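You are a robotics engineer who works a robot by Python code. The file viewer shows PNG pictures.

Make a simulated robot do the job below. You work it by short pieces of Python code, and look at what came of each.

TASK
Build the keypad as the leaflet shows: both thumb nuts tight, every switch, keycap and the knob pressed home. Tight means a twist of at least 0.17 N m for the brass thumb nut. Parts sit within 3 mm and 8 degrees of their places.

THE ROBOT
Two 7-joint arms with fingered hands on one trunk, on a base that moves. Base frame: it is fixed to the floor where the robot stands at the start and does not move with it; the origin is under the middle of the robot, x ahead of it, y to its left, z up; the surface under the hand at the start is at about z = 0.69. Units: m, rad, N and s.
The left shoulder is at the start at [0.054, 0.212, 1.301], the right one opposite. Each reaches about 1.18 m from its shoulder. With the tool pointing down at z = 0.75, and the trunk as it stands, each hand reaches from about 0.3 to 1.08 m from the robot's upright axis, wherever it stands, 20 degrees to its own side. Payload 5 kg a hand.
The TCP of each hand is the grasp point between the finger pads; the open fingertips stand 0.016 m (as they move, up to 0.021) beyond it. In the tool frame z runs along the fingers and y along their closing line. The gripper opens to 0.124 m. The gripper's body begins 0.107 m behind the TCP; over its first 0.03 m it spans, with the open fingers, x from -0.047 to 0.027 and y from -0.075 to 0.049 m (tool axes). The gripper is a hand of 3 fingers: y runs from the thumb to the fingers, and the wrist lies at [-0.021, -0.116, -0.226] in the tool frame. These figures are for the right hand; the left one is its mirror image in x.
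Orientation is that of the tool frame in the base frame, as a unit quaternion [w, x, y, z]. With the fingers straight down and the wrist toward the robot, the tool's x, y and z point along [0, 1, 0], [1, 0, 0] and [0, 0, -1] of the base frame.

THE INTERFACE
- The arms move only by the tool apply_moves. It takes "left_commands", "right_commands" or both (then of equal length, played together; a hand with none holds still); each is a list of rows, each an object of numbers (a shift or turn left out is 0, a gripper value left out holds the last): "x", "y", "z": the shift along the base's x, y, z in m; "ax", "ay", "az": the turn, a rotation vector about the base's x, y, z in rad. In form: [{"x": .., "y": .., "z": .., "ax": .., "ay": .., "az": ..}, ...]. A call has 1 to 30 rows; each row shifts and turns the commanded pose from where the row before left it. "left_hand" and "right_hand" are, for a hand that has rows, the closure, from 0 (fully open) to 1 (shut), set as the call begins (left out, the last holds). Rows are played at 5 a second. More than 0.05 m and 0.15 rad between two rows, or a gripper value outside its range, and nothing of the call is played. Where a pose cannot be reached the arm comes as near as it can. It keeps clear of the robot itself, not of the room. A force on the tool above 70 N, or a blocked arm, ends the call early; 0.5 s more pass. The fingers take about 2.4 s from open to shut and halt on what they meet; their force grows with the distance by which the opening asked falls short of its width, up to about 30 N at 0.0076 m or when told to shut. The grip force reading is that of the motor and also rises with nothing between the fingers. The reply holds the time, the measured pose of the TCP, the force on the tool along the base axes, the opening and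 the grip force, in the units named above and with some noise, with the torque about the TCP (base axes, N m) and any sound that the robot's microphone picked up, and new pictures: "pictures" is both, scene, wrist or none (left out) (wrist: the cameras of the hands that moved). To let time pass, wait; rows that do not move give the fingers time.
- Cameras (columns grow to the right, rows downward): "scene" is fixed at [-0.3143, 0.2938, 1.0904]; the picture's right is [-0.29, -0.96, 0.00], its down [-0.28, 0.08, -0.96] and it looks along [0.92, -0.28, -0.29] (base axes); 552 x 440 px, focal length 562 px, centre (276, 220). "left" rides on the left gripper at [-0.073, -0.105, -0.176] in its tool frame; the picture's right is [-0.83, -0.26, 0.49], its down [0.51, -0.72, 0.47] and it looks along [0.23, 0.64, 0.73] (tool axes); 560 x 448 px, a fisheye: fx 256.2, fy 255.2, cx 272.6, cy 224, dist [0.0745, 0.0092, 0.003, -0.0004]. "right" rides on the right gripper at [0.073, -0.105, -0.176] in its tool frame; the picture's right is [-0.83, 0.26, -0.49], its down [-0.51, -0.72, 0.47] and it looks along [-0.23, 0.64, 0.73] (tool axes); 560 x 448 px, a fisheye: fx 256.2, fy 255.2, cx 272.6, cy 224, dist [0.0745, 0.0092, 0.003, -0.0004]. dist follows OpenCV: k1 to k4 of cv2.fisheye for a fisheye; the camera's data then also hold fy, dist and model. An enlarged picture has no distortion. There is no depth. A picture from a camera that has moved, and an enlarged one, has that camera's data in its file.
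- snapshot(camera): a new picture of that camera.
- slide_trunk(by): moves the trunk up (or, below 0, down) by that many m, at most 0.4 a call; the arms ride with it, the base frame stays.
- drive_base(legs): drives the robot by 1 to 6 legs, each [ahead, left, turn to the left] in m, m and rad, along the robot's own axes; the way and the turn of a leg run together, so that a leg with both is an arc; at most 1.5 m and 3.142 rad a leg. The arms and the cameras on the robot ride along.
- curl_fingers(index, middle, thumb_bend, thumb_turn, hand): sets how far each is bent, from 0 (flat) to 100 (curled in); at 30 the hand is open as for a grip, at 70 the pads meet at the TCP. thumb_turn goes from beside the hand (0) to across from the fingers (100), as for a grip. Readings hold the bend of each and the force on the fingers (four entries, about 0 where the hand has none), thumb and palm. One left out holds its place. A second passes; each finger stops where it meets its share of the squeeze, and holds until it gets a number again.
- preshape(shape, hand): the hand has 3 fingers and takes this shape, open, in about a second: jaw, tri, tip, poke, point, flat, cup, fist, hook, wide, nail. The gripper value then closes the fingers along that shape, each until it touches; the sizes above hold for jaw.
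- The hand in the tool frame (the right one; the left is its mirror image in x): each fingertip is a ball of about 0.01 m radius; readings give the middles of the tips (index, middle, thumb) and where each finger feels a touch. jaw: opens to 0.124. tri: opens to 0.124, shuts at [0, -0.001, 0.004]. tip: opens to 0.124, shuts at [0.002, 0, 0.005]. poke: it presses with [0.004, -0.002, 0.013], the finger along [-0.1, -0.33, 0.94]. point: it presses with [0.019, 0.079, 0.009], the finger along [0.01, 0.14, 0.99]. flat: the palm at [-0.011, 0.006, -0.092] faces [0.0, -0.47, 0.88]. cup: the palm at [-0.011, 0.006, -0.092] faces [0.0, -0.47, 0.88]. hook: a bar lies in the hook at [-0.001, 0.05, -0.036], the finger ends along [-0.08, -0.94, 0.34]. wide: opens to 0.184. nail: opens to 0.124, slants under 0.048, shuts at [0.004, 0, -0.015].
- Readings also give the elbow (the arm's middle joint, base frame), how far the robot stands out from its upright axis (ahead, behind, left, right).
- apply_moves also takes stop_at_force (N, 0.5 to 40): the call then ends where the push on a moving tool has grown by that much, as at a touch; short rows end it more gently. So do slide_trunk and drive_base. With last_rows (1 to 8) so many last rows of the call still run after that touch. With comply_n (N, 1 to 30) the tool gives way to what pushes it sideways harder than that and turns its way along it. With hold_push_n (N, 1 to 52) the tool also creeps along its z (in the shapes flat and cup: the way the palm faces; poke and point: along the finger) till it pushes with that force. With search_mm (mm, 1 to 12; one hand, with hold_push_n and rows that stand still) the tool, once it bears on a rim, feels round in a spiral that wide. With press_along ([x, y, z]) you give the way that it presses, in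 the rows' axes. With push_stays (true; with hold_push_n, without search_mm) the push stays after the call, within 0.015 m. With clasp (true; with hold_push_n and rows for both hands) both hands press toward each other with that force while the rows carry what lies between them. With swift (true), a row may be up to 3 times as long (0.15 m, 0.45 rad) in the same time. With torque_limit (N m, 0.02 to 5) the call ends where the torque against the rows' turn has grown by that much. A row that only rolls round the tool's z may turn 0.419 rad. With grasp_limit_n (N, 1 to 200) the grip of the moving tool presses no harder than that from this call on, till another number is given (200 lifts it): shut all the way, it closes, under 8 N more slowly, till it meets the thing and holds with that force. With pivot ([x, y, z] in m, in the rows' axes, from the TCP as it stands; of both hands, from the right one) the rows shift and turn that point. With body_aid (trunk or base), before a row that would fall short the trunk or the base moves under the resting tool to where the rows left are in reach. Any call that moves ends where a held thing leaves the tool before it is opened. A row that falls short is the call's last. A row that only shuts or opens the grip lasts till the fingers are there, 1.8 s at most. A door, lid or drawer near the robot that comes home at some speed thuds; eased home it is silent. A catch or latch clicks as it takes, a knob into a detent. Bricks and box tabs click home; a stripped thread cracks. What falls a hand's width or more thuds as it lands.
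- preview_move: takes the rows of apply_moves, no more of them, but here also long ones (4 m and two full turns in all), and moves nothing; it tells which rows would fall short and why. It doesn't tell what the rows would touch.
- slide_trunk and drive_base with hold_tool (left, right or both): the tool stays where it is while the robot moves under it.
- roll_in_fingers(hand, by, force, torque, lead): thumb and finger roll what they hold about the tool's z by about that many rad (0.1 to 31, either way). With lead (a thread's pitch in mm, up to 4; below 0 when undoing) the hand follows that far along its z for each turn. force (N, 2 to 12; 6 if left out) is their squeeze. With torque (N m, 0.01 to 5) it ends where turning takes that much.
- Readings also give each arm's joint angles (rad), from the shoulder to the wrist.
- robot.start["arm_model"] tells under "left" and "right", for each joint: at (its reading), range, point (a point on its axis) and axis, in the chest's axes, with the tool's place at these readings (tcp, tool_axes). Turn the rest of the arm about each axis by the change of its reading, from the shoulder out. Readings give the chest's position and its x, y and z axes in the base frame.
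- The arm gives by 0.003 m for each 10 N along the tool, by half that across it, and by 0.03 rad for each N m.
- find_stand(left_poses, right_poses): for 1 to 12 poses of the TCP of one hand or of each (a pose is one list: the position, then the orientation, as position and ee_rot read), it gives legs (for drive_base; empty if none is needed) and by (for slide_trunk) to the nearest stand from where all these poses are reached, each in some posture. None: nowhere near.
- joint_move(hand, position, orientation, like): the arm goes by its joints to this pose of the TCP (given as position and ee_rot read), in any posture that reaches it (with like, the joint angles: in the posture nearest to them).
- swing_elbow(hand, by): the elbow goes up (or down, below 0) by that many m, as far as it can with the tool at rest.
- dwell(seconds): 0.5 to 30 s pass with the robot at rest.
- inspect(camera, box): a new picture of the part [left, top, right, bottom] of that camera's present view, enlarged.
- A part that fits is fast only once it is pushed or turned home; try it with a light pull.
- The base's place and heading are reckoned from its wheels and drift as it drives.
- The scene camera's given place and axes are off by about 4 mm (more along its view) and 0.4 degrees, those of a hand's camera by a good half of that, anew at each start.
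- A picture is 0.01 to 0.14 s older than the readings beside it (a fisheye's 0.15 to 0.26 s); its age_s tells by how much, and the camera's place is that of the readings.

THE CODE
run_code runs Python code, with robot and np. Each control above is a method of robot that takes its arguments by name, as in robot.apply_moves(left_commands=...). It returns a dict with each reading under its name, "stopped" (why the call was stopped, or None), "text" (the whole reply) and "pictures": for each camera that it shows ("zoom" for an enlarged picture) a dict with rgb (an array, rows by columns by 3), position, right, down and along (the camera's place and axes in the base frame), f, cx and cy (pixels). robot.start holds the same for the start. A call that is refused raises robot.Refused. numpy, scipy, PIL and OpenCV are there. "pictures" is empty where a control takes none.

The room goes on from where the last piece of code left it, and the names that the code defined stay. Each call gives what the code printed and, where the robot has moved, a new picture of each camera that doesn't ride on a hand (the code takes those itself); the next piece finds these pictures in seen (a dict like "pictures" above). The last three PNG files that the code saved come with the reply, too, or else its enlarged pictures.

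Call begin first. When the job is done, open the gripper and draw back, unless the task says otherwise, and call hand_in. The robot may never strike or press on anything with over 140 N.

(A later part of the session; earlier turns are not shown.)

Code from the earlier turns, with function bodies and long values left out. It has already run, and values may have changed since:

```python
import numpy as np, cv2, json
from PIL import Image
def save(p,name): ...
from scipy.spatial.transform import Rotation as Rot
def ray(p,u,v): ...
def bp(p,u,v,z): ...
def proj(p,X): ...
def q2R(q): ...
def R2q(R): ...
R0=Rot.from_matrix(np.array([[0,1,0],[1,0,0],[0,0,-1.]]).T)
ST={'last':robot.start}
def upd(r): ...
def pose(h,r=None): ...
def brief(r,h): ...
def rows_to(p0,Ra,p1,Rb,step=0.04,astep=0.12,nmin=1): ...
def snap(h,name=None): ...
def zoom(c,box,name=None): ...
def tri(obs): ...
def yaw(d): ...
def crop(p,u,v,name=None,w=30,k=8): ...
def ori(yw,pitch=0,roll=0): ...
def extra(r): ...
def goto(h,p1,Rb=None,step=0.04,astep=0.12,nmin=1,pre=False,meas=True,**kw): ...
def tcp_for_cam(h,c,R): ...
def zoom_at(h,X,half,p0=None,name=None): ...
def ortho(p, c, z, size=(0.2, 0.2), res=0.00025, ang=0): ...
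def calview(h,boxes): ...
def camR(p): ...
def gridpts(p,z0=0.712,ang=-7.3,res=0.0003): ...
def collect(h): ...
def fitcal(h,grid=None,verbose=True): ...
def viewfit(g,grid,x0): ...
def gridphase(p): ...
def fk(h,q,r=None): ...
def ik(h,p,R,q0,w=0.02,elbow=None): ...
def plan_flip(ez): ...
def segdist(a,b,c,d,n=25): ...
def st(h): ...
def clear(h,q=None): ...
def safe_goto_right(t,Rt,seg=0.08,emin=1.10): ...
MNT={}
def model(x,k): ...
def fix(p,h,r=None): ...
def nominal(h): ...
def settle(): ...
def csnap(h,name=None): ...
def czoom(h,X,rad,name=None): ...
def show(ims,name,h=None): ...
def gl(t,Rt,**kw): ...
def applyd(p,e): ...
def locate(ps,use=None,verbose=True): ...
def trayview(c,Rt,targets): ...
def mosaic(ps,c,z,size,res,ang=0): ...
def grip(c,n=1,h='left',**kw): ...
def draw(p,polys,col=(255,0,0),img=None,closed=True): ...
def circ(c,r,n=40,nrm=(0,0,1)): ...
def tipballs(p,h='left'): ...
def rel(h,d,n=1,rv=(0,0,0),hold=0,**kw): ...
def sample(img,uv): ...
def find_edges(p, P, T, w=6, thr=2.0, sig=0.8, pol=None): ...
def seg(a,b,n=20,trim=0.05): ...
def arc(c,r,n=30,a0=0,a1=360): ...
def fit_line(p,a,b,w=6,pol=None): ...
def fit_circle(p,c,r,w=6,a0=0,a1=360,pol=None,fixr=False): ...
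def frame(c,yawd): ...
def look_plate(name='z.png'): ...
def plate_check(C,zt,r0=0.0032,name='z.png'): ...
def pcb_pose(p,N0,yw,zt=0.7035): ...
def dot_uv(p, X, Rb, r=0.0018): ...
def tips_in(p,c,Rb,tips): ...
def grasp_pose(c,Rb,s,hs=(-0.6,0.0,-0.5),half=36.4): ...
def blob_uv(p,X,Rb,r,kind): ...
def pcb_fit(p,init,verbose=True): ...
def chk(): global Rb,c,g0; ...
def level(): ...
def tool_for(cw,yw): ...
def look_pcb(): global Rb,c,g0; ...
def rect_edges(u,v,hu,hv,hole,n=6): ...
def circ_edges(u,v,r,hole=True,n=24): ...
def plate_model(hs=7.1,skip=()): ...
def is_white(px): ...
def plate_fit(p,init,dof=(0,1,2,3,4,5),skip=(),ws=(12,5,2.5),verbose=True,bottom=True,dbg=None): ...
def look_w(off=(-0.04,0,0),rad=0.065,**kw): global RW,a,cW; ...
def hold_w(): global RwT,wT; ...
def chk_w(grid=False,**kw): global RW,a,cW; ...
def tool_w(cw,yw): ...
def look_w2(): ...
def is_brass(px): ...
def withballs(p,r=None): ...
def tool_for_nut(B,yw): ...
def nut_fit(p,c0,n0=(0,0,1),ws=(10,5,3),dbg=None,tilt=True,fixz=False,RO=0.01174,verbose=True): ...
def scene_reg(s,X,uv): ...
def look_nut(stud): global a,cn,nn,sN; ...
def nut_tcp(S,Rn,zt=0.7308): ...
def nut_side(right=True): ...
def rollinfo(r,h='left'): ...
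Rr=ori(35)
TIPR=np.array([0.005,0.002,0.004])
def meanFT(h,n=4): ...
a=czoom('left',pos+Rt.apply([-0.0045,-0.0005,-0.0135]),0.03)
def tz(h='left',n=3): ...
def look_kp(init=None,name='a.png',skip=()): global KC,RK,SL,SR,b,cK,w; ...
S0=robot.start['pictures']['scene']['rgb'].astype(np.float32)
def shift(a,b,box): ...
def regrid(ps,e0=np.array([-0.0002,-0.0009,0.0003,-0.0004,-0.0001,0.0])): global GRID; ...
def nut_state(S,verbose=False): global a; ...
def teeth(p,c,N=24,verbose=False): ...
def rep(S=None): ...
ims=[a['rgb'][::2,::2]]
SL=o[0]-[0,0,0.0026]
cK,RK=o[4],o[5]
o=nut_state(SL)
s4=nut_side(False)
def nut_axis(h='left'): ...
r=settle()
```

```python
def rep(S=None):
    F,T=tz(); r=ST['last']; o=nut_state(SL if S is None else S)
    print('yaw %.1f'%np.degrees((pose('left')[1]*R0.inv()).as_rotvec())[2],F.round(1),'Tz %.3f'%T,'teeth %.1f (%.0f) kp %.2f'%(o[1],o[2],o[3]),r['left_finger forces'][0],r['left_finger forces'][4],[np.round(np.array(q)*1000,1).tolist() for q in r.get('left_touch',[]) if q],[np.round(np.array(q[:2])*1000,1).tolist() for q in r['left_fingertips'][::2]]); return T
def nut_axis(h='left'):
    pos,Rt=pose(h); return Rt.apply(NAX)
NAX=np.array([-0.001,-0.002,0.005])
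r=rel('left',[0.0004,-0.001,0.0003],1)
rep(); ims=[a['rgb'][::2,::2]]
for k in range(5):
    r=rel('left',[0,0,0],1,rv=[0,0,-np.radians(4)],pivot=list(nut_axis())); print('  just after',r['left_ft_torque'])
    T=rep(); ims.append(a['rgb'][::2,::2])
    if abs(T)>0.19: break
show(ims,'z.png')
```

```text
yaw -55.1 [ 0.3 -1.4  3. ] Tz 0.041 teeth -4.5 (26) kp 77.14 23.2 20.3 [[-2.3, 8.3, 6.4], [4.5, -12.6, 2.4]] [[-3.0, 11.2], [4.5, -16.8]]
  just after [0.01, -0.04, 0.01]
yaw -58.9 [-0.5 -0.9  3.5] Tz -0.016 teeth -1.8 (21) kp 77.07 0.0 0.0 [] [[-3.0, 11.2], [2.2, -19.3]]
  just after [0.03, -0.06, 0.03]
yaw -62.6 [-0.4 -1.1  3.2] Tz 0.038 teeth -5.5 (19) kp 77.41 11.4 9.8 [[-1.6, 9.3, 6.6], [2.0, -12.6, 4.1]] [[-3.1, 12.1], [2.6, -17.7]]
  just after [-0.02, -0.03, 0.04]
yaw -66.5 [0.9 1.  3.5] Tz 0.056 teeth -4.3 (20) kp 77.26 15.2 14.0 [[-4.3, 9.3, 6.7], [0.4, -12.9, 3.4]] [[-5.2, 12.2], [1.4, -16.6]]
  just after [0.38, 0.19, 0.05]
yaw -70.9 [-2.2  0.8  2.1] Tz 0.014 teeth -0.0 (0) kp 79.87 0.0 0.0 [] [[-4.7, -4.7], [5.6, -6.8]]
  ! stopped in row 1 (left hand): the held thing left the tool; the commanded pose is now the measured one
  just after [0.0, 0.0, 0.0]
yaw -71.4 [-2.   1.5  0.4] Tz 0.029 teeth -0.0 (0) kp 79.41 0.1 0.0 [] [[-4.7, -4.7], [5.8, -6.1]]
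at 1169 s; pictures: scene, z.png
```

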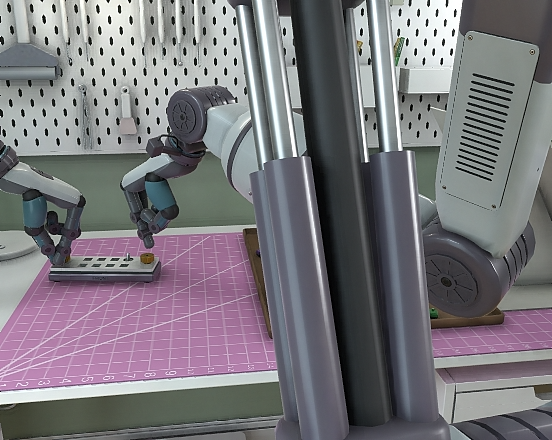

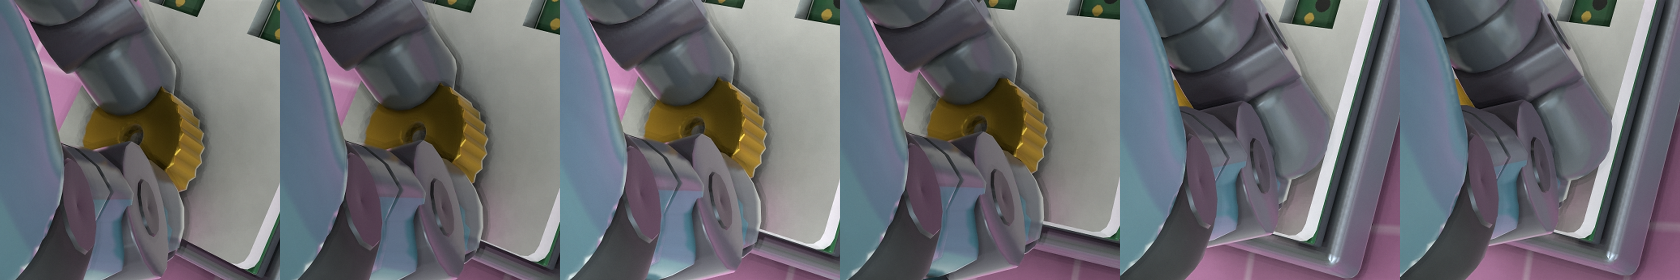

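```python
r=rel('left',[-0.002,0,0.003],1); r=rel('left',[0,0,0.04],4); r=grip(0.68,5); brief(r,'left')
r=goto('left',pose('left')[0]+[0.01,0,0.01],ori(-65),step=0.02,astep=0.08); r=settle()
s=zoom('scene',[40,225,175,300]); b=czoom('left',cK,0.11); show([s,b],'z.png')
```

```text
left t 1172.6 p [0.6575 0.3739 0.7789] rv [  0.2   0.  -71.4] F [0.6, -0.5, -0.2] T [0.01, 0.01, -0.01] gap 0.0403 gf 0.0 stop None
at 1174 s; pictures: scene, z.png
```

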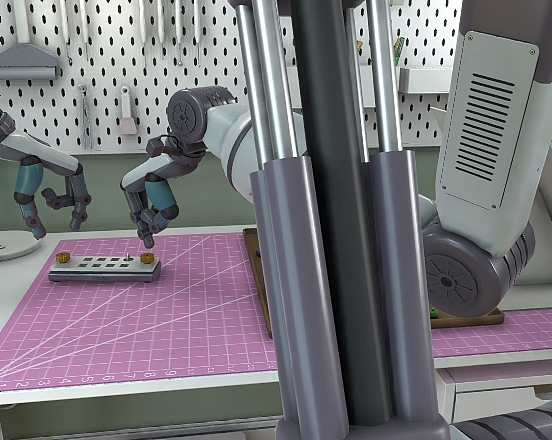

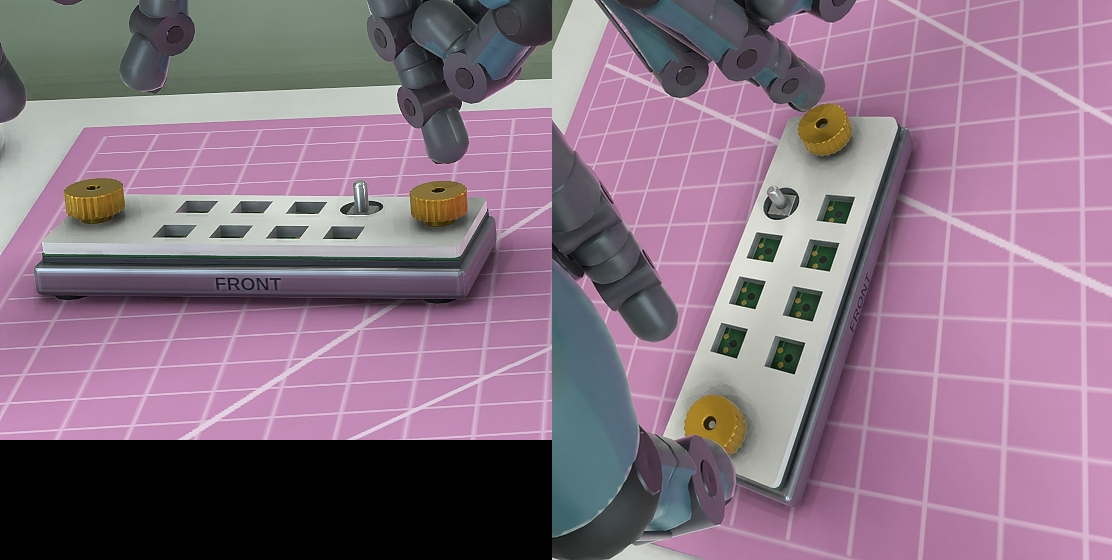

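```python
def kp_guess(p,uvL,uvR):
    A=bp(p,*uvL,0.7322); B=bp(p,*uvR,0.7322); c=(A+B)/2; c[2]=0.7182; d=A-B
    return c,Rot.from_euler('z',np.arctan2(d[1],d[0]))
cK,RK=kp_guess(b,(710-552,424),(822-552,123)); cK,RK=look_kp()
SL=cK+RK.apply([0.0735,0,0.0114]); SR=cK+RK.apply([-0.0745,0,0.0114]); print(SL,SR)
P=cK+RK.apply([-0.051,0.012,0])
r=goto('right',P+[0,0.003,0.04]-Rr.apply(TIPR),Rr,step=0.01); r=goto('right',P+[0,0.003,0.018]-Rr.apply(TIPR),Rr,step=0.006); r=settle()
s=zoom('scene',[110,225,175,280]); a=czoom('right',P,0.04); show([s,a],'z.png')
```

```text
locate 353 [-5.83  0.31  0.28 -0.23  1.84  5.4 ] 0.09
plate n 146 med 0.1 c [0.6476 0.3032 0.7182] ypr [71.91  0.    0.  ]
plate n 146 med 0.1 c [0.6476 0.3032 0.7182] ypr [71.91  0.    0.  ]
[0.6704 0.3731 0.7296] [0.6245 0.2324 0.7296]
at 1177 s; pictures: scene, a.png, z.png
```

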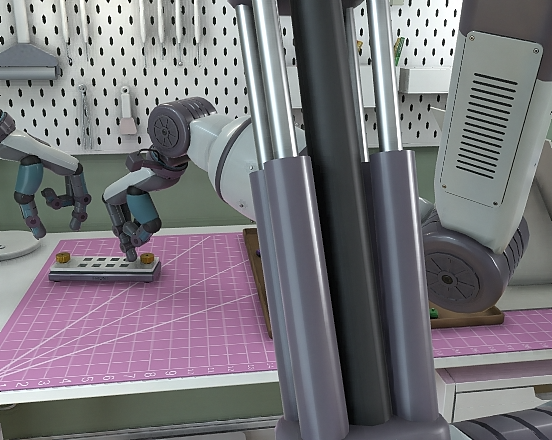

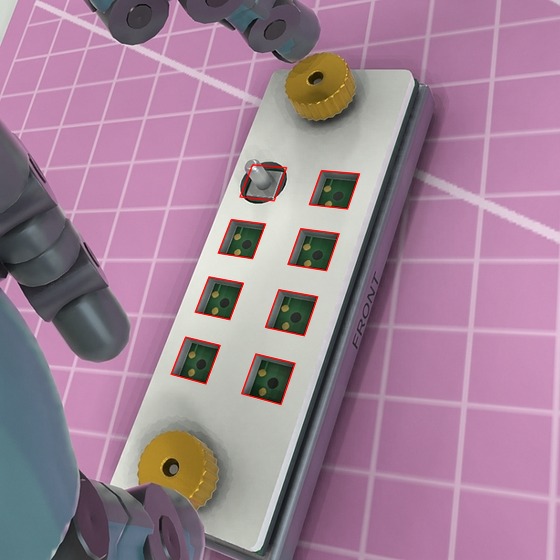

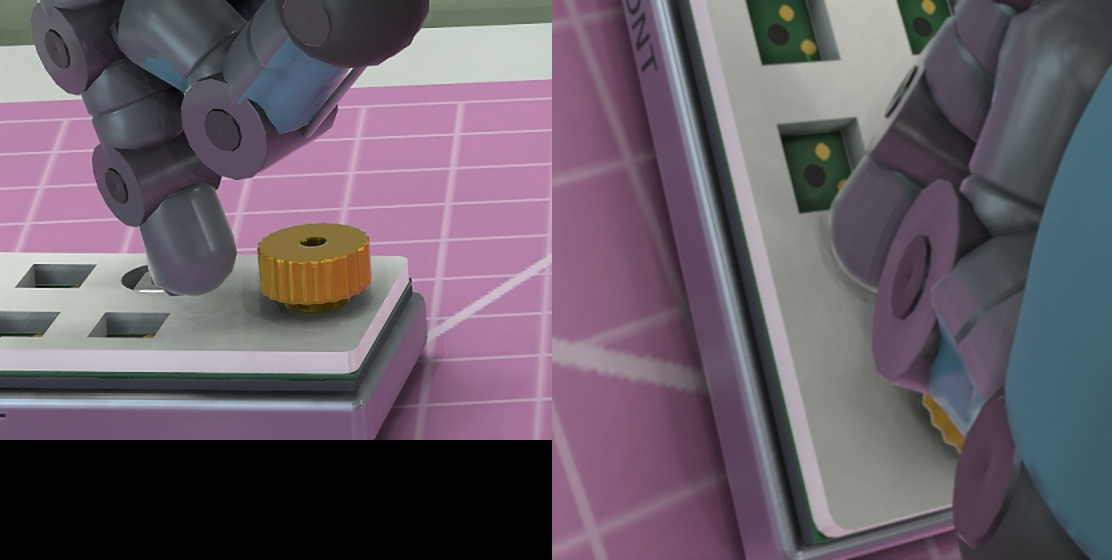

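```python
def remat():
    pos,Rt=pose('left'); Xs=[pos+Rt.apply(v) for v in([-0.1,-0.02,0],[-0.16,0.05,0],[-0.13,0.14,0])]
    ps=[czoom('left',[X[0],X[1],0.693],0.075) for X in Xs]; regrid(ps)
remat(); cK,RK=look_kp((cK+[0.0058,-0.0005,0],RK))
SL=cK+RK.apply([0.0735,0,0.0114]); SR=cK+RK.apply([-0.0745,0,0.0114]); print(SL,SR)
r=rel('right',[0.006,-0.003,-0.004],2,hold=1)
for k in range(10):
    r=rel('right',[0,0,-0.001],1,hold=3); print(r['right_position'],r['right_mean force'],r['right_finger forces'][0],r['right_fingertips'][0],r.get('right_touch'))
    if r['right_mean force'][2]>7: break
s=zoom('scene',[110,225,175,280]); show([s],'z.png')
```

```text
mat change: deg -0.41 mm [5.4  0.19] 0.11845658208403664
locate 351 [-0.28 -1.12 -0.01 -0.53  0.11  0.35] 0.07
plate n 131 med 0.07 c [0.6535 0.3015 0.7182] ypr [71.61  0.    0.  ]
plate n 131 med 0.07 c [0.6535 0.3015 0.7182] ypr [71.61  0.    0.  ]
[0.6767 0.3713 0.7296] [0.63   0.2309 0.7296]
[0.63, 0.2529, 0.7361] [0.07, 0.05, -0.04] 0.0 [0.0043, 0.0008, 0.0037] None
[0.6276, 0.2527, 0.7342] [0.2, 0.38, 0.44] 0.0 [0.0043, 0.0008, 0.0037] None
[0.6271, 0.252, 0.7336] [-0.1, 0.02, 2.09] 0.1 [0.0043, 0.0008, 0.0037] None
[0.627, 0.2526, 0.7333] [0.66, -1.05, 5.32] 0.1 [0.0043, 0.0008, 0.0037] None
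[0.6285, 0.2527, 0.7333] [0.66, -0.21, 7.76] 0.0 [0.0043, 0.0008, 0.0037] None
at 1185 s; pictures: scene, a.png, z.png
```

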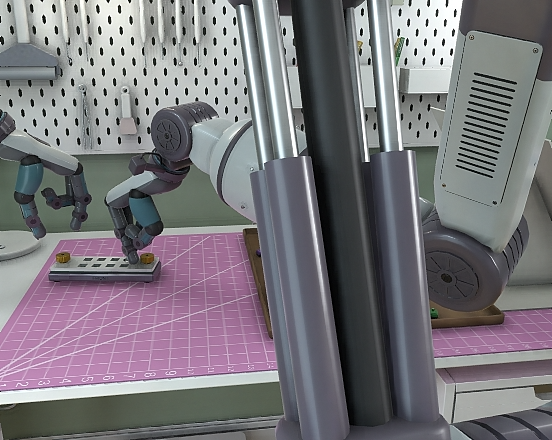

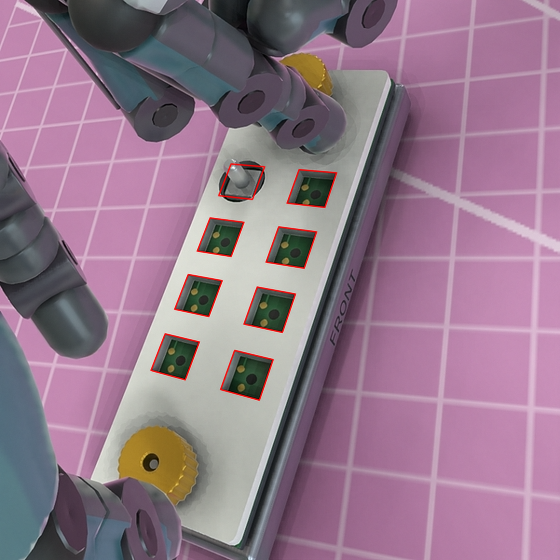

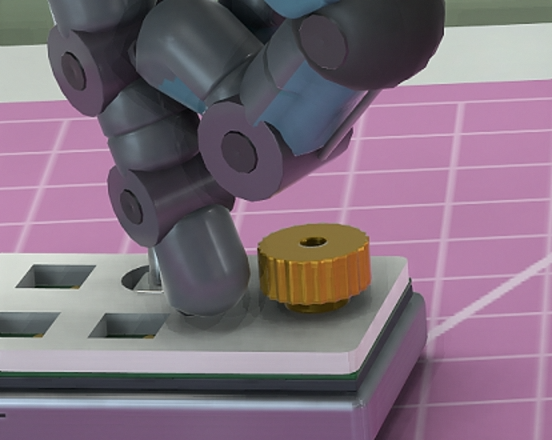

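```python
Rg=ori(-50); MIDT=np.array([-0.0013,-0.0015,0.0045])
def centre_on(S,Rg,z,mid=MIDT,n=2):
    global cK,RK
    for i in range(n):
        r=settle(); o=nut_state(S); pos,Rt=pose('left'); off=Rt.inv().apply(o[0]-pos); d=Rt.apply([off[0]-mid[0],off[1]-mid[1],0]); d[2]=z-pos[2]
        print('off',(off*1000).round(1),'teeth %.1f (%.0f) kp %.2f'%o[1:4],r['left_mean force'])
        if np.abs(d).max()<0.0007: break
        if i<n-1: r=rel('left',d,1)
    return o
t=SL-Rg.apply(MIDT); t[2]=0.7365
r=goto('left',t+[0,0,0.015],Rg,step=0.01,astep=0.06); r=goto('left',t,Rg,step=0.004); r=grip(0.76,3)
o=centre_on(SL,Rg,0.7358,n=3)
def gs(r):
    T=np.array(r['left_fingertips']); return 'D %.1f'%(np.linalg.norm(T[0]-T[2])*1000),r['left_finger forces'][0],r['left_finger forces'][4],r['left_grasp_force'],r['left_finger_gap'],(T[[0,2]]*1000).round(1).tolist(),[np.round(np.array(q)*1000,1).tolist() for q in r.get('left_touch',[]) if q],r.get('left_mean force')
for F in [2,3,4,5,6]:
    r=grip(1.0,6,grasp_limit_n=F); print(F,*gs(r))
    T=np.array(r['left_fingertips'])
    if np.linalg.norm(T[0]-T[2])<0.036: break
r=settle(); print(*gs(r)); o=nut_state(SL); s4=zoom('scene',[42,240,82,272]); show([a,s4],'z.png')
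```

```text
off [-0.2 -1.4  3. ] teeth 4.5 (43) kp 72.21 [1.87, 1.27, 4.31]
  ! stopped in row 1 (left hand): the held thing left the tool; the commanded pose is now the measured one
off [-1.1 -2.5  1.8] teeth 4.6 (43) kp 72.28 [0.76, 0.64, 2.45]
off [-0.7 -1.3  4.7] teeth 4.2 (47) kp 71.95 [0.07, 0.02, 0.15]
2 D 17.8 0.8 0.2 1.5 0.0 [[-4.6, 5.9, 5.3], [0.6, -11.0, 3.0]] [[2.8, 8.1, 13.3]] [-0.4, 0.39, 10.54]
D 17.8 0.0 0.0 1.6 0.0 [[-4.6, 5.9, 5.3], [0.6, -11.0, 3.0]] [] [-2.08, 2.99, 17.13]
at 1205 s; pictures: scene, z.png
```

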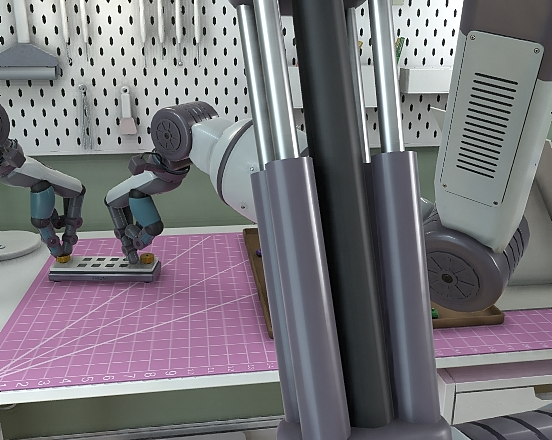

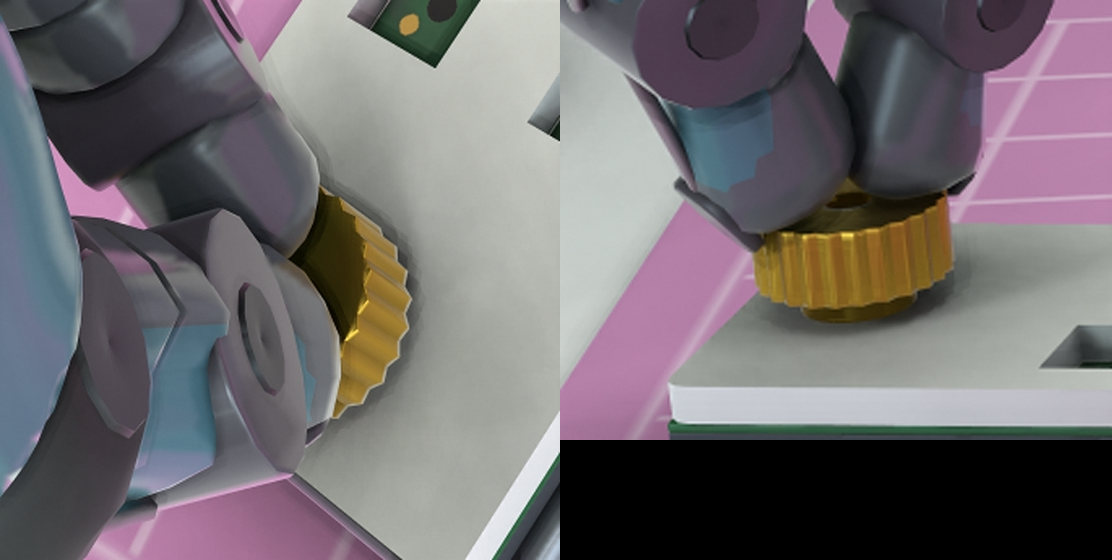

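```python
print(ST['last']['text'][:1300])
r=rel('left',[0,0,0.012],3,hold=1); print(r['text'][:700])
```

```text
time_s: 1203.3
left_position: [0.6782, 0.3732, 0.7457]
left_ee_rot: [0.001, 0.94, 0.341, 0.009]
left_wrist_force: [-2.0, 3.4, 18.7]
left_mean force: [-2.08, 2.99, 17.13]
left_ft_torque: [-0.03, 0.08, -0.02]
left_finger_gap: 0.0
left_grasp_force: 1.6
left_shape: tip
left_bend: [69.0, 95.0, 69.0, 100.0]
left_finger forces: [0.0, 0.0, 0.0, 0.1, 0.0, 0.0]
left_fingertips: [[-0.0046, 0.0059, 0.0053], [0.0127, -0.0043, -0.0608], [0.0006, -0.011, 0.003]]
left_joint angles: [1.077, 0.869, -1.112, 1.707, 1.108, -0.761, -0.162]
left_elbow: [0.2846, 0.7513, 1.0597]
right_position: [0.6265, 0.2504, 0.7333]
right_ee_rot: [-0.003, 0.458, 0.889, 0.0]
right_wrist_force: [0.1, -0.1, 2.4]
right_mean force: [-0.21, -0.13, 2.04]
right_ft_torque: [-0.01, -0.03, -0.01]
right_finger_gap: 0.0002
right_grasp_force: 0.1
right_shape: poke
right_bend: [71.0, 93.0, 100.0, 100.0]
right_finger forces: [0.1, 0.1, 0.0, 0.1, 0.0, 0.0]
right_fingertips: [[0.004, 0.0017, 0.0034], [-0.0132, -0.0037, -0.0561], [0.0079, -0.0034, -0.0496]]
right_joint angles: [0.649, 0.229, -0.648, 1.799, 0.312, -1.239, 0.096]
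right_elbow: [0.2136, -0.1052, 0.8564]
trunk travel left (down, up): [-0.49, 0.074]
robot x, y, heading: [0.0021, 0.1938, -0.003]
stands out: [0.733, 0.26, 0.649, 0.382]
chest position: [0.0326, 0.1938, 1.3089]
c
time_s: 1208.7
left_position: [0.6792, 0.3731, 0.7482]
left_ee_rot: [-0.001, 0.94, 0.342, 0.006]
left_wrist_force: [0.3, -0.1, 0.8]
left_ft_torque: [0.03, 0.01, -0.01]
left_finger_gap: 0.0
left_grasp_force: 1.5
left_shape: tip
left_bend: [69.0, 95.0, 70.0, 100.0]
left_finger forces: [0.0, 0.0, 0.0, 0.0, 0.0, 0.0]
left_fingertips: [[-0.0046, 0.0059, 0.0053], [0.0127, -0.0043, -0.0608], [0.0006, -0.011, 0.003]]
left_joint angles: [1.08, 0.873, -1.108, 1.719, 1.107, -0.771, -0.155]
left_elbow: [0.2835, 0.7536, 1.0602]
right_position: [0.6278, 0.2509, 0.7337]
right_ee_rot: [-0.004, 0.458, 0.889, -0.001]
right_wrist_force: [-0.6, 0.1, 1.0]
right_ft_torque: [0.02, 0.03, 0.0]
right_finger_gap: 0.00
at 1209 s; pictures: scene
```

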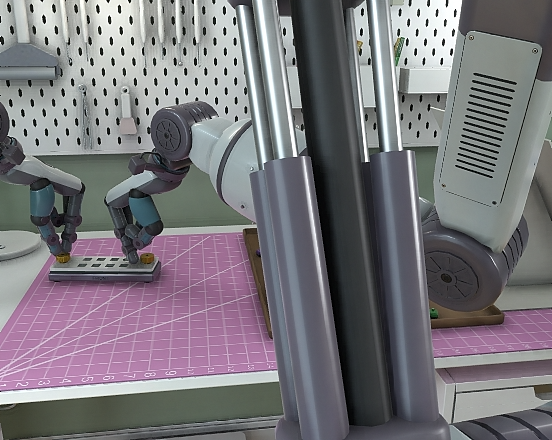

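```python
r=rel('left',[0,0,0.03],3); r=upd(robot.preshape(shape='nail',hand='left')); r=grip(0.72,9,grasp_limit_n=200); r=settle(); print(r['left_fingertips'],r['right_mean force'])
cK,RK=look_kp(); SL=cK+RK.apply([0.0735,0,0.0114]); SR=cK+RK.apply([-0.0745,0,0.0114])
Rg=ori(-60); MIDN=np.array([-0.0040,-0.0015,-0.0155]); t=SL-Rg.apply(MIDN); t[2]=0.7155
r=goto('left',t+[0,0,0.02],Rg,step=0.01,astep=0.06); r=goto('left',t,Rg,step=0.004); r=grip(0.76,3)
o=centre_on(SL,Rg,0.7140,mid=MIDN,n=3); r=settle(); print(r['left_position'],r['left_mean force'],r['right_mean force'])
s4=zoom('scene',[42,240,82,272]); show([a,s4],'z.png')
```

```text
[[-0.0045, 0.0279, -0.0158], [0.0133, -0.0043, -0.0568], [-0.0027, -0.0282, -0.0165]] [0.02, -0.02, 2.97]
locate 285 [ 0.24 -0.72 -0.1  -0.31  0.01  0.74] 0.07
plate n 160 med 0.1 c [0.6541 0.3021 0.7182] ypr [71.94  0.    0.  ]
plate n 160 med 0.1 c [0.6541 0.3021 0.7182] ypr [71.94  0.    0.  ]
off [ -4.9  -1.8 -17.2] teeth -7.4 (40) kp 71.74 [-0.21, -0.28, 0.25]
off [ -4.   -0.7 -18.2] teeth -7.2 (44) kp 71.72 [0.54, -0.16, 1.6]
[0.6812, 0.374, 0.714] [0.31, 0.47, 1.42] [0.1, -0.02, 3.38]
at 1233 s; pictures: scene, a.png, z.png
```

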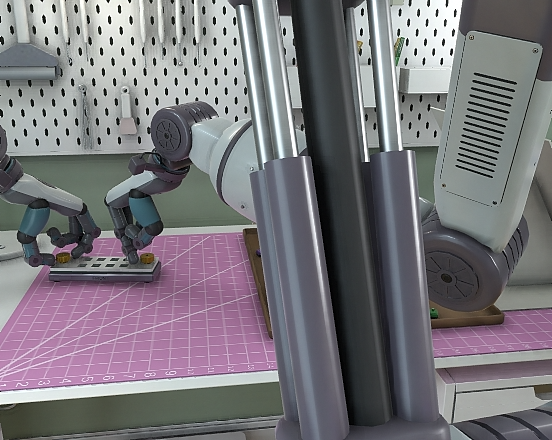

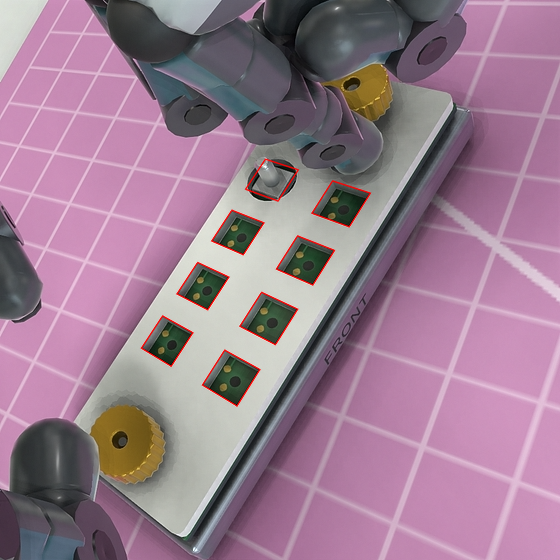

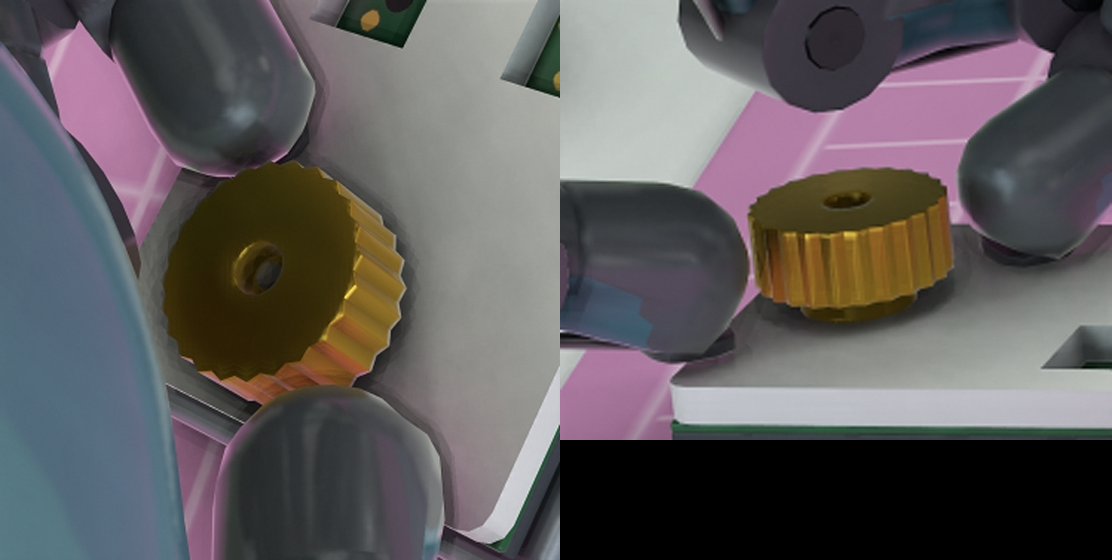

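```python
r=rel('right',[0,0,-0.0015],1,hold=2); r=rel('left',[0,0,0.0008],1,hold=3); print(r['left_position'],r['left_mean force'],r['right_mean force'])
for F in [3,4,5,6,7,8]:
    r=grip(0.92,6,grasp_limit_n=F); print(F,*gs(r))
    T=np.array(r['left_fingertips'])
    if np.linalg.norm(T[0]-T[2])<0.037 or F==5: break
r=settle(); print(*gs(r)); o=nut_state(SL); print(o[1:4]); s4=zoom('scene',[42,240,82,272]); show([a,s4],'z.png')
```

```text
[0.6786, 0.3731, 0.715] [-0.28, -0.11, -0.12] [-0.49, -0.2, 6.35]
3 D 36.3 0.0 0.0 2.8 0.0139 [[-5.2, 16.1, -14.3], [-3.4, -20.0, -17.2]] [] [-2.98, -2.63, 1.65]
D 34.1 0.1 0.0 3.2 0.0127 [[-3.9, 15.1, -14.4], [-1.9, -18.8, -16.9]] [] [-4.44, -3.65, 0.67]
(np.float64(-2.4309990573904128), np.float64(8.052638467691557), np.float64(71.97109288036411))
at 1243 s; pictures: scene, z.png
```

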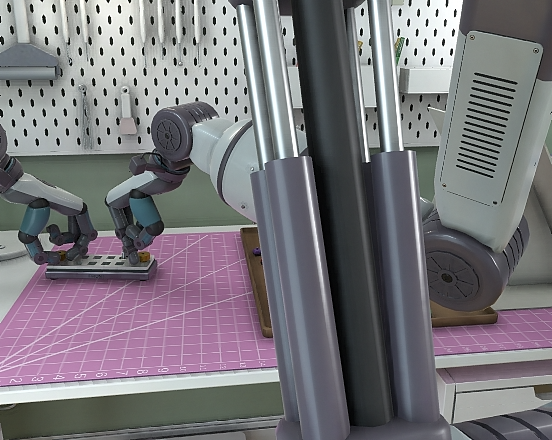

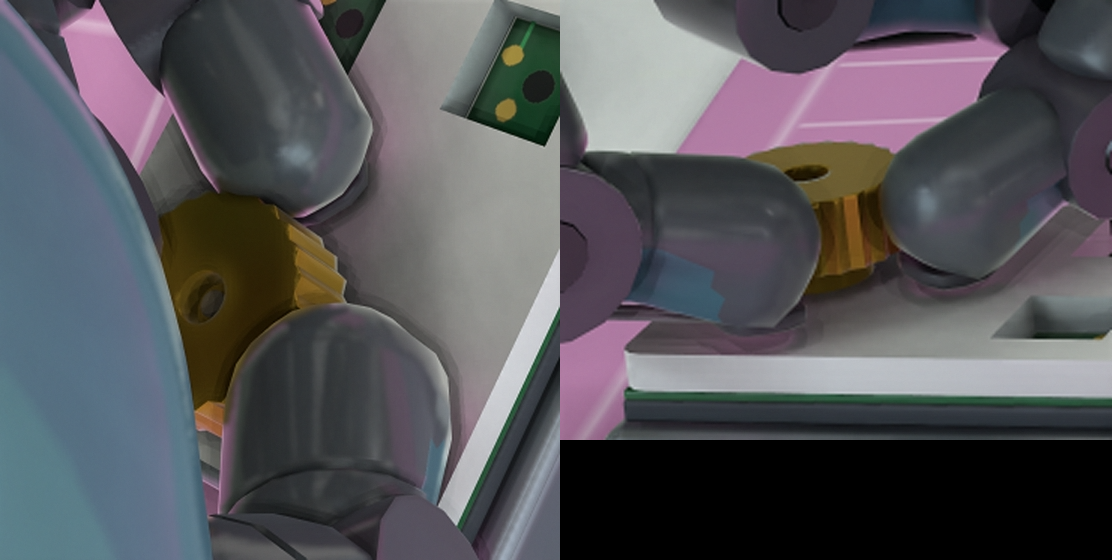

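```python
r=upd(robot.apply_moves(left_commands=[dict(z=0.002),dict(z=0.006),dict(z=0.012),dict(z=0.015),dict(z=0.015)],right_commands=[dict(z=0.008),dict(z=0.008),dict(z=0.008),{},{}],left_hand=0.7)); extra(r)
r=settle(); brief(r,'left'); brief(r,'right')
S1=snap('scene')['rgb'].astype(np.float32)
A=cv2.cvtColor(S0,cv2.COLOR_RGB2GRAY); B=cv2.cvtColor(S1,cv2.COLOR_RGB2GRAY)
Image.fromarray(np.dstack([A,B,B]).clip(0,255).astype(np.uint8)[190:420]).resize((1104,460),Image.BICUBIC).save('a.png')
l=snap('left','z.png')
```

```text
left t 1247.6 p [0.6785 0.3748 0.7645] rv [  0.    0.2 -59.9] F [-0.5, -0.4, 0.9] T [0.02, 0.01, 0.01] gap 0.0376 gf 0.1 stop None
right t 1247.6 p [0.6278 0.2513 0.7547] rv [ 0.2  0.4 35.5] F [-0.2, 0.2, -0.7] T [0.02, 0.03, 0.01] gap 0.0002 gf 0.1 stop None
at 1248 s; pictures: scene, a.png, z.png
```

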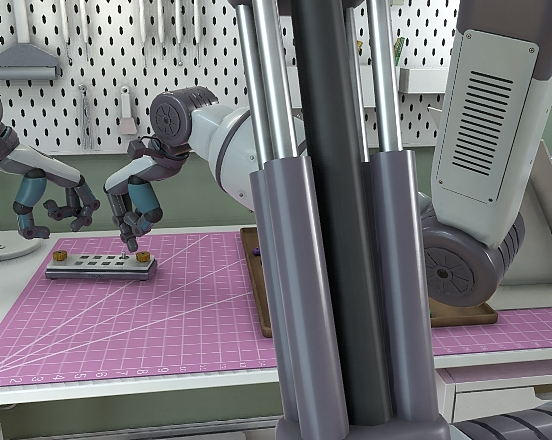

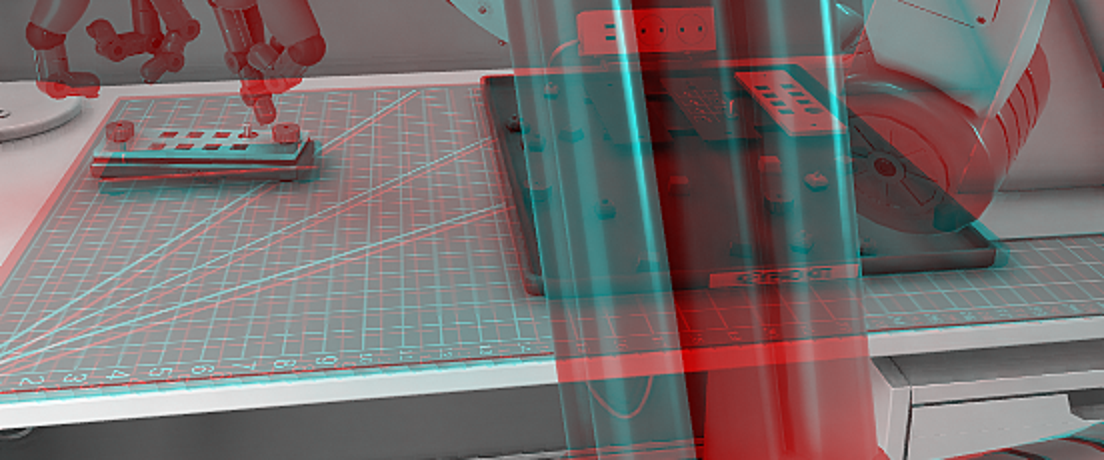

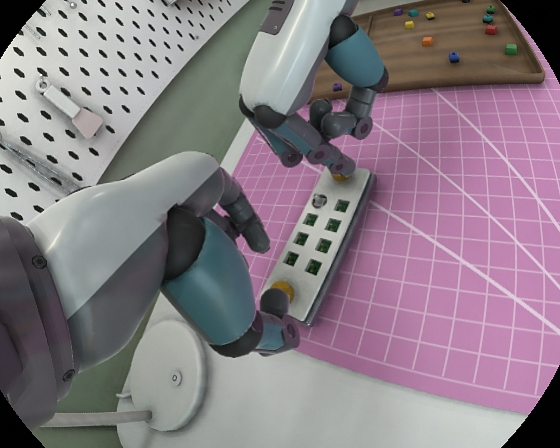

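```python
r=goto('right',[0.56,0.12,0.79],Rr,step=0.02)
r=goto('left',[0.60,0.44,0.80],ori(-30),step=0.025,astep=0.08)
r=upd(robot.preshape(shape='jaw',hand='left')); r=settle(); r=upd(robot.preshape(shape='poke',hand='left')); r=settle(); r=settle(); print(r['left_fingertips'])
Rf=ori(-10,38); tipL=np.array(r['left_fingertips'][0]); Pd_=np.array([0.60,0.52,0.691])
print([ (Rf.apply(np.array(q)-tipL)).round(3) for q in r['left_fingertips']], Rf.apply(np.array([-0.021*-1,-0.116,-0.226])-tipL), Rf.apply(MNT['left']['t']-tipL))
r=goto('left',Pd_+[0,0,0.05]-Rf.apply(tipL),Rf,step=0.025,astep=0.08); st('left')
l=csnap('left'); show([draw(l,[circ(Pd_,0.02)])],'z.png')
```

```text
[[-0.0057, 0.0012, 0.0035], [0.0118, -0.0043, -0.0572], [-0.0082, -0.0036, -0.0502]]
[array([0., 0., 0.]), array([-0.038,  0.024,  0.044]), array([-0.037,  0.004,  0.039])] [-0.2255  0.0669  0.1087] [-0.2006 -0.0313  0.0763]
left t 1258.6 p [0.5995 0.5284 0.7416] rv [ -2.9 -37.8  -9.7] F [-0.3, -1.1, -0.2] T [-0.02, 0.0, 0.0] gap 0.0 gf 0.1 stop None
   elbow [-0.0295, 0.7288, 0.9556] [0.028, 0.754, -0.188, 1.929, -0.531, -0.225, 1.192] {'stand': [0.84, 0.9], 'lampR': [1.0, 1.1], 'lampL': [0.61, 0.59]}
at 1259 s; pictures: scene, z.png
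```

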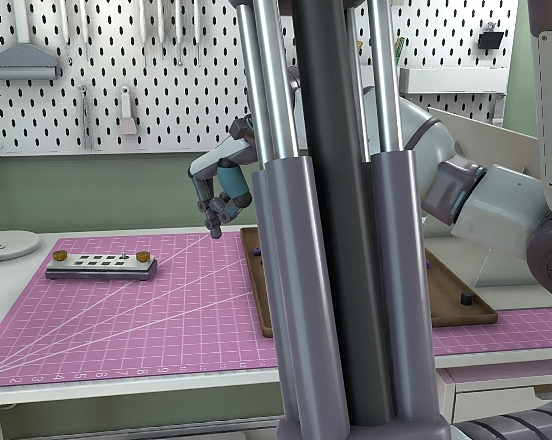

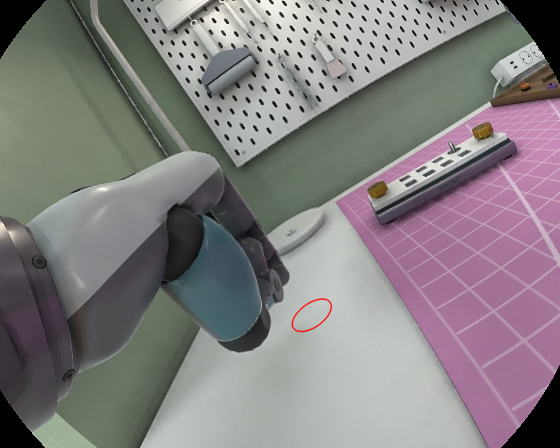

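```python
r=rel('left',[0,0,-0.033],4)
for k in range(14):
    r=rel('left',[0,0,-0.001],1,hold=2)
    if r['left_mean force'][2]>0.8: 
        pos,Rt=pose('left'); print((pos+Rt.apply(r['left_fingertips'][0])).round(4),r['left_mean force'],r['left_finger forces'][0],r.get('left_touch'))
    if r['left_mean force'][2]>4.5: break
for k in range(6):
    r=rel('left',[0,0.002,0],1,hold=2); pos,Rt=pose('left'); print((pos+Rt.apply(r['left_fingertips'][0])).round(4),r['left_mean force'],r['left_finger forces'][0],r['left_fingertips'][0])
r=upd(robot.dwell(seconds=3)); print(r['left_mean force']); r=settle(); print(r['left_mean force'])
```

```text
[0.6015 0.5234 0.6964] [0.24, -0.3, 1.42] 1.2 [[-0.0052, -0.0034, 0.0114], None, None]
[0.6    0.5237 0.6958] [0.43, -0.01, 2.28] 2.7 [[-0.0041, -0.0042, 0.0105], None, None]
[0.5986 0.5223 0.697 ] [0.06, 1.42, 5.0] 5.0 [[-0.0042, -0.0037, 0.0099], None, None]
[0.5985 0.5234 0.6971] [-0.05, -1.11, 4.39] 3.9 [-0.0038, 0.0007, 0.0031]
[0.5998 0.5264 0.699 ] [-0.41, -1.38, 4.49] 4.6 [-0.0039, 0.0018, 0.0039]
[0.6009 0.5283 0.6969] [-0.63, -2.15, 4.99] 5.1 [-0.0039, 0.0018, 0.0039]
[0.6002 0.5286 0.6979] [-0.49, -2.17, 5.28] 5.2 [-0.004, 0.0009, 0.0037]
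[0.599  0.5307 0.6982] [0.35, -2.02, 5.03] 4.9 [-0.004, 0.0009, 0.0037]
[0.5994 0.534  0.6966] [-0.05, -2.24, 4.74] 5.1 [-0.004, 0.0009, 0.0037]
[-0.18, -2.11, 5.04]
[-0.68, -2.21, 5.15]
at 1277 s; pictures: scene
```

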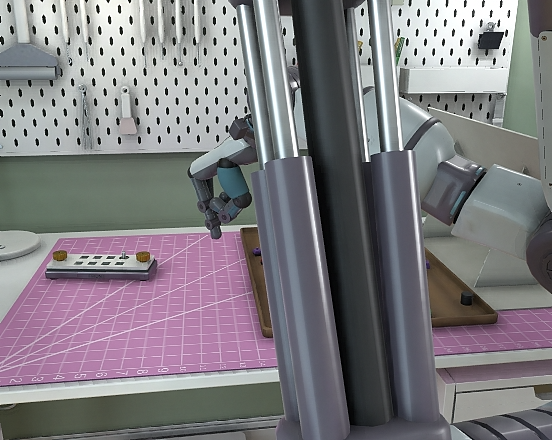

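```python
r=rel('left',[0,-0.002,0],1)
for k in range(8):
    r=rel('left',[0,0,-0.002],1,hold=2); pos,Rt=pose('left'); T=r.get('left_touch')
    print((pos+Rt.apply(r['left_fingertips'][0])).round(4),r['left_mean force'],r['left_finger forces'][0],r['left_fingertips'][0],T and round(np.linalg.norm(np.array(T[0])-r['left_fingertips'][0])*1000,1))
    if r['left_mean force'][2]>18: break
a=czoom('left',pos+Rt.apply(r['left_fingertips'][0]),0.03); show([a],'z.png')
r=rel('left',[0,0,0.05],4); brief(r,'left')
```

```text
[0.6007 0.5324 0.6959] [-1.89, 0.04, 5.61] 6.8 [-0.0036, 0.0027, 0.0048] 6.4
[0.6025 0.531  0.6971] [-1.75, 1.34, 9.58] 10.1 [-0.0039, 0.004, 0.0051] 6.3
[0.6025 0.5311 0.6968] [-2.14, 1.0, 12.87] 13.1 [-0.0039, 0.004, 0.0051] 5.8
[0.6024 0.5314 0.6967] [-3.44, -0.13, 16.66] 16.8 [-0.0039, 0.004, 0.0051] 6.7
[0.603  0.5311 0.6967] [-3.64, 1.04, 19.27] 19.5 [-0.0039, 0.004, 0.0051] 6.1
left t 1282.8 p [0.599  0.5368 0.738 ] rv [ -2.8 -37.7  -9.5] F [0.1, 0.1, 0.0] T [0.01, -0.01, 0.01] gap 0.0 gf 0.1 stop None
at 1283 s; pictures: scene, z.png
```

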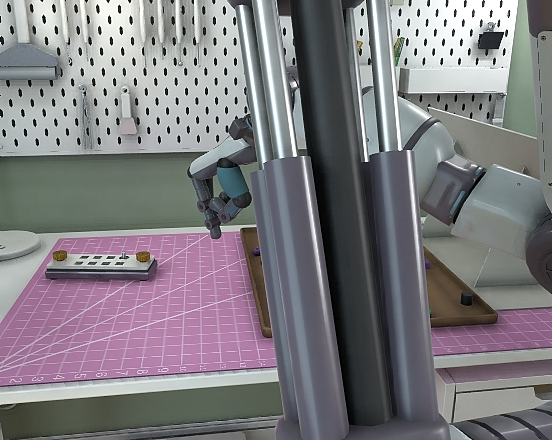

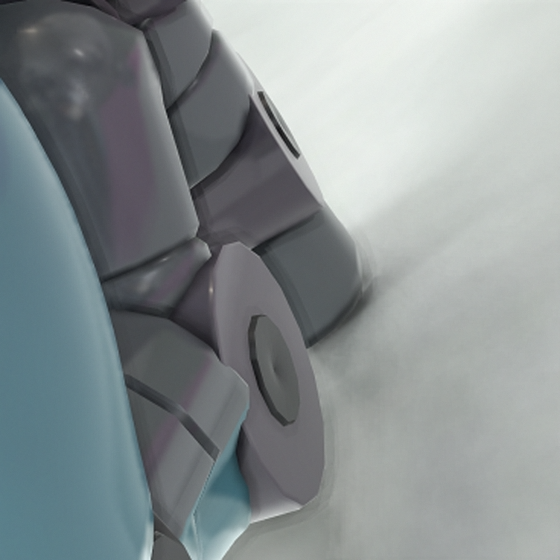

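```python
r=goto('left',[0.62,0.46,0.80],ori(-30),step=0.025,astep=0.08)
r=upd(robot.preshape(shape='jaw',hand='left')); r=settle(); r=upd(robot.preshape(shape='tri',hand='left')); r=settle()
r=gl(np.array([0.68,0.385,0.79]),ori(-70),step=0.025,astep=0.08); st('left')
for c in [0.6,0.7,0.78,0.85,0.92,0.66]:
    r=grip(c,5,grasp_limit_n=200); r=settle(); print(c,(np.array(r['left_fingertips'])*1000).round(1).tolist(),r['left_finger_gap'],r['left_bend'])
b=czoom('left',cK+[0.008,0.008,0],0.11); show([b],'z.png')
```

```text
left t 1290.8 p [0.6772 0.3859 0.7898] rv [ -0.2   0.  -70.1] F [-0.3, 0.3, 0.0] T [0.0, 0.03, 0.02] gap 0.1227 gf 0.1 stop None
   elbow [0.3087, 0.7617, 1.106] [1.241, 0.902, -1.213, 1.655, 1.539, -0.86, -0.689] {'stand': [0.84, 0.76], 'lampR': [0.97, 0.96], 'lampL': [0.31, 0.31]}
0.6 [[-11.8, 34.2, 4.8], [12.9, 34.0, 5.7], [-0.2, -36.3, 3.0]] 0.0494 [54.0, 54.0, 54.0, 100.0]
0.7 [[-11.5, 28.0, 5.6], [13.3, 29.5, 5.0], [-0.5, -30.6, 4.6]] 0.0377 [58.0, 58.0, 58.0, 100.0]
0.78 [[-11.9, 23.3, 4.8], [12.6, 22.7, 4.8], [-0.1, -25.0, 3.1]] 0.0287 [61.0, 61.0, 61.0, 100.0]
0.85 [[-13.3, 19.0, 5.1], [11.3, 19.6, 4.6], [0.0, -20.1, 4.6]] 0.0178 [64.0, 64.0, 64.0, 100.0]
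0.92 [[-12.7, 14.9, 6.1], [11.7, 15.5, 4.4], [0.4, -15.5, 4.0]] 0.0086 [67.0, 67.0, 68.0, 100.0]
0.66 [[-13.0, 30.6, 3.9], [12.4, 30.5, 4.8], [-0.2, -32.0, 4.1]] 0.0393 [57.0, 57.0, 58.0, 100.0]
at 1306 s; pictures: scene, z.png
```

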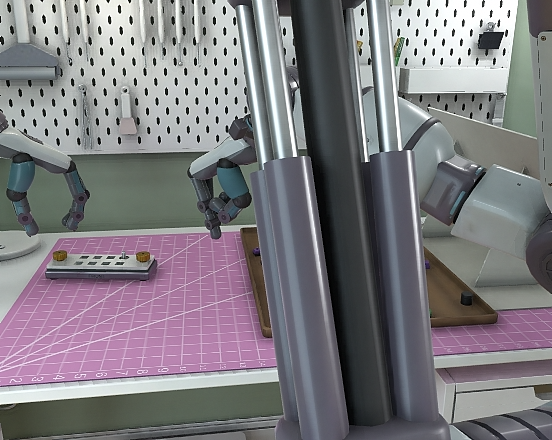

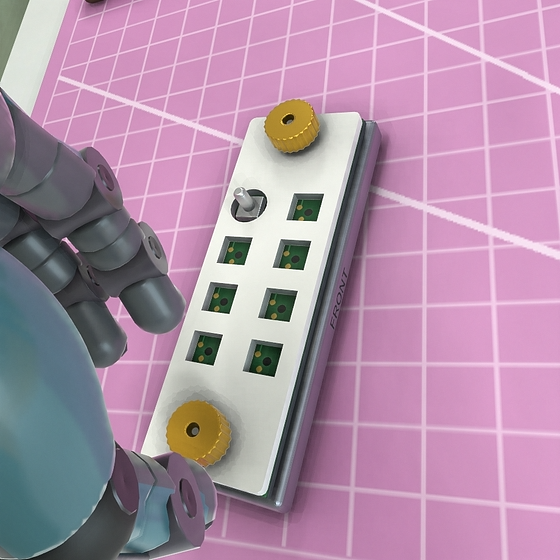

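```python
cK,RK=kp_guess(b,(193,430),(287,120)); remat(); remat(); cK,RK=look_kp()
SL=cK+RK.apply([0.0735,0,0.0114]); SR=cK+RK.apply([-0.0745,0,0.0114]); print(SL,SR)
Rg=ori(-88); MID3=np.array([0.0,0.001,0.0045]); t=SL-Rg.apply(MID3); t[2]=0.7385
r=grip(0.72,2)
r=gl(t+[0,0,0.025],Rg,step=0.01,astep=0.06); r=goto('left',t,Rg,step=0.004); st('left')
o=centre_on(SL,Rg,0.7370,mid=MID3,n=3); s4=zoom('scene',[36,236,84,274]); show([a,s4],'z.png')
```

```text
mat change: deg -0.54 mm [6.47 8.73] 0.16315199702153504
mat change: deg 0.0 mm [ 0. -0.] 0.16264861402132125
locate 344 [-0.36 -0.7   0.18 -0.45  0.03  0.52] 0.08
plate n 149 med 0.17 c [0.6641 0.3091 0.7182] ypr [70.87  0.    0.  ]
plate n 149 med 0.17 c [0.6641 0.3091 0.7182] ypr [70.87  0.    0.  ]
[0.6882 0.3786 0.7296] [0.6397 0.2388 0.7296]
left t 1310.0 p [0.6902 0.3814 0.7397] rv [  0.3  -0.1 -88.3] F [0.2, 0.2, -0.4] T [0.01, 0.03, 0.01] gap 0.0345 gf 0.0 stop None
   elbow [0.339, 0.722, 1.0764] [1.239, 0.784, -1.216, 1.44, 1.712, -1.011, -1.159] {'stand': [0.84, 0.77], 'lampR': [0.98, 0.98], 'lampL': [0.34, 0.34]}
off [-0.2  2.6  7.6] teeth 4.5 (50) kp 70.84 [0.26, 0.3, -0.33]
off [1.3 0.8 6. ] teeth 4.6 (48) kp 70.85 [-0.08, -0.22, 0.51]
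off [-0.5 -0.8  3.2] teeth 4.5 (47) kp 70.71 [0.23, -0.2, 0.05]
at 1313 s; pictures: scene, a.png, z.png
```

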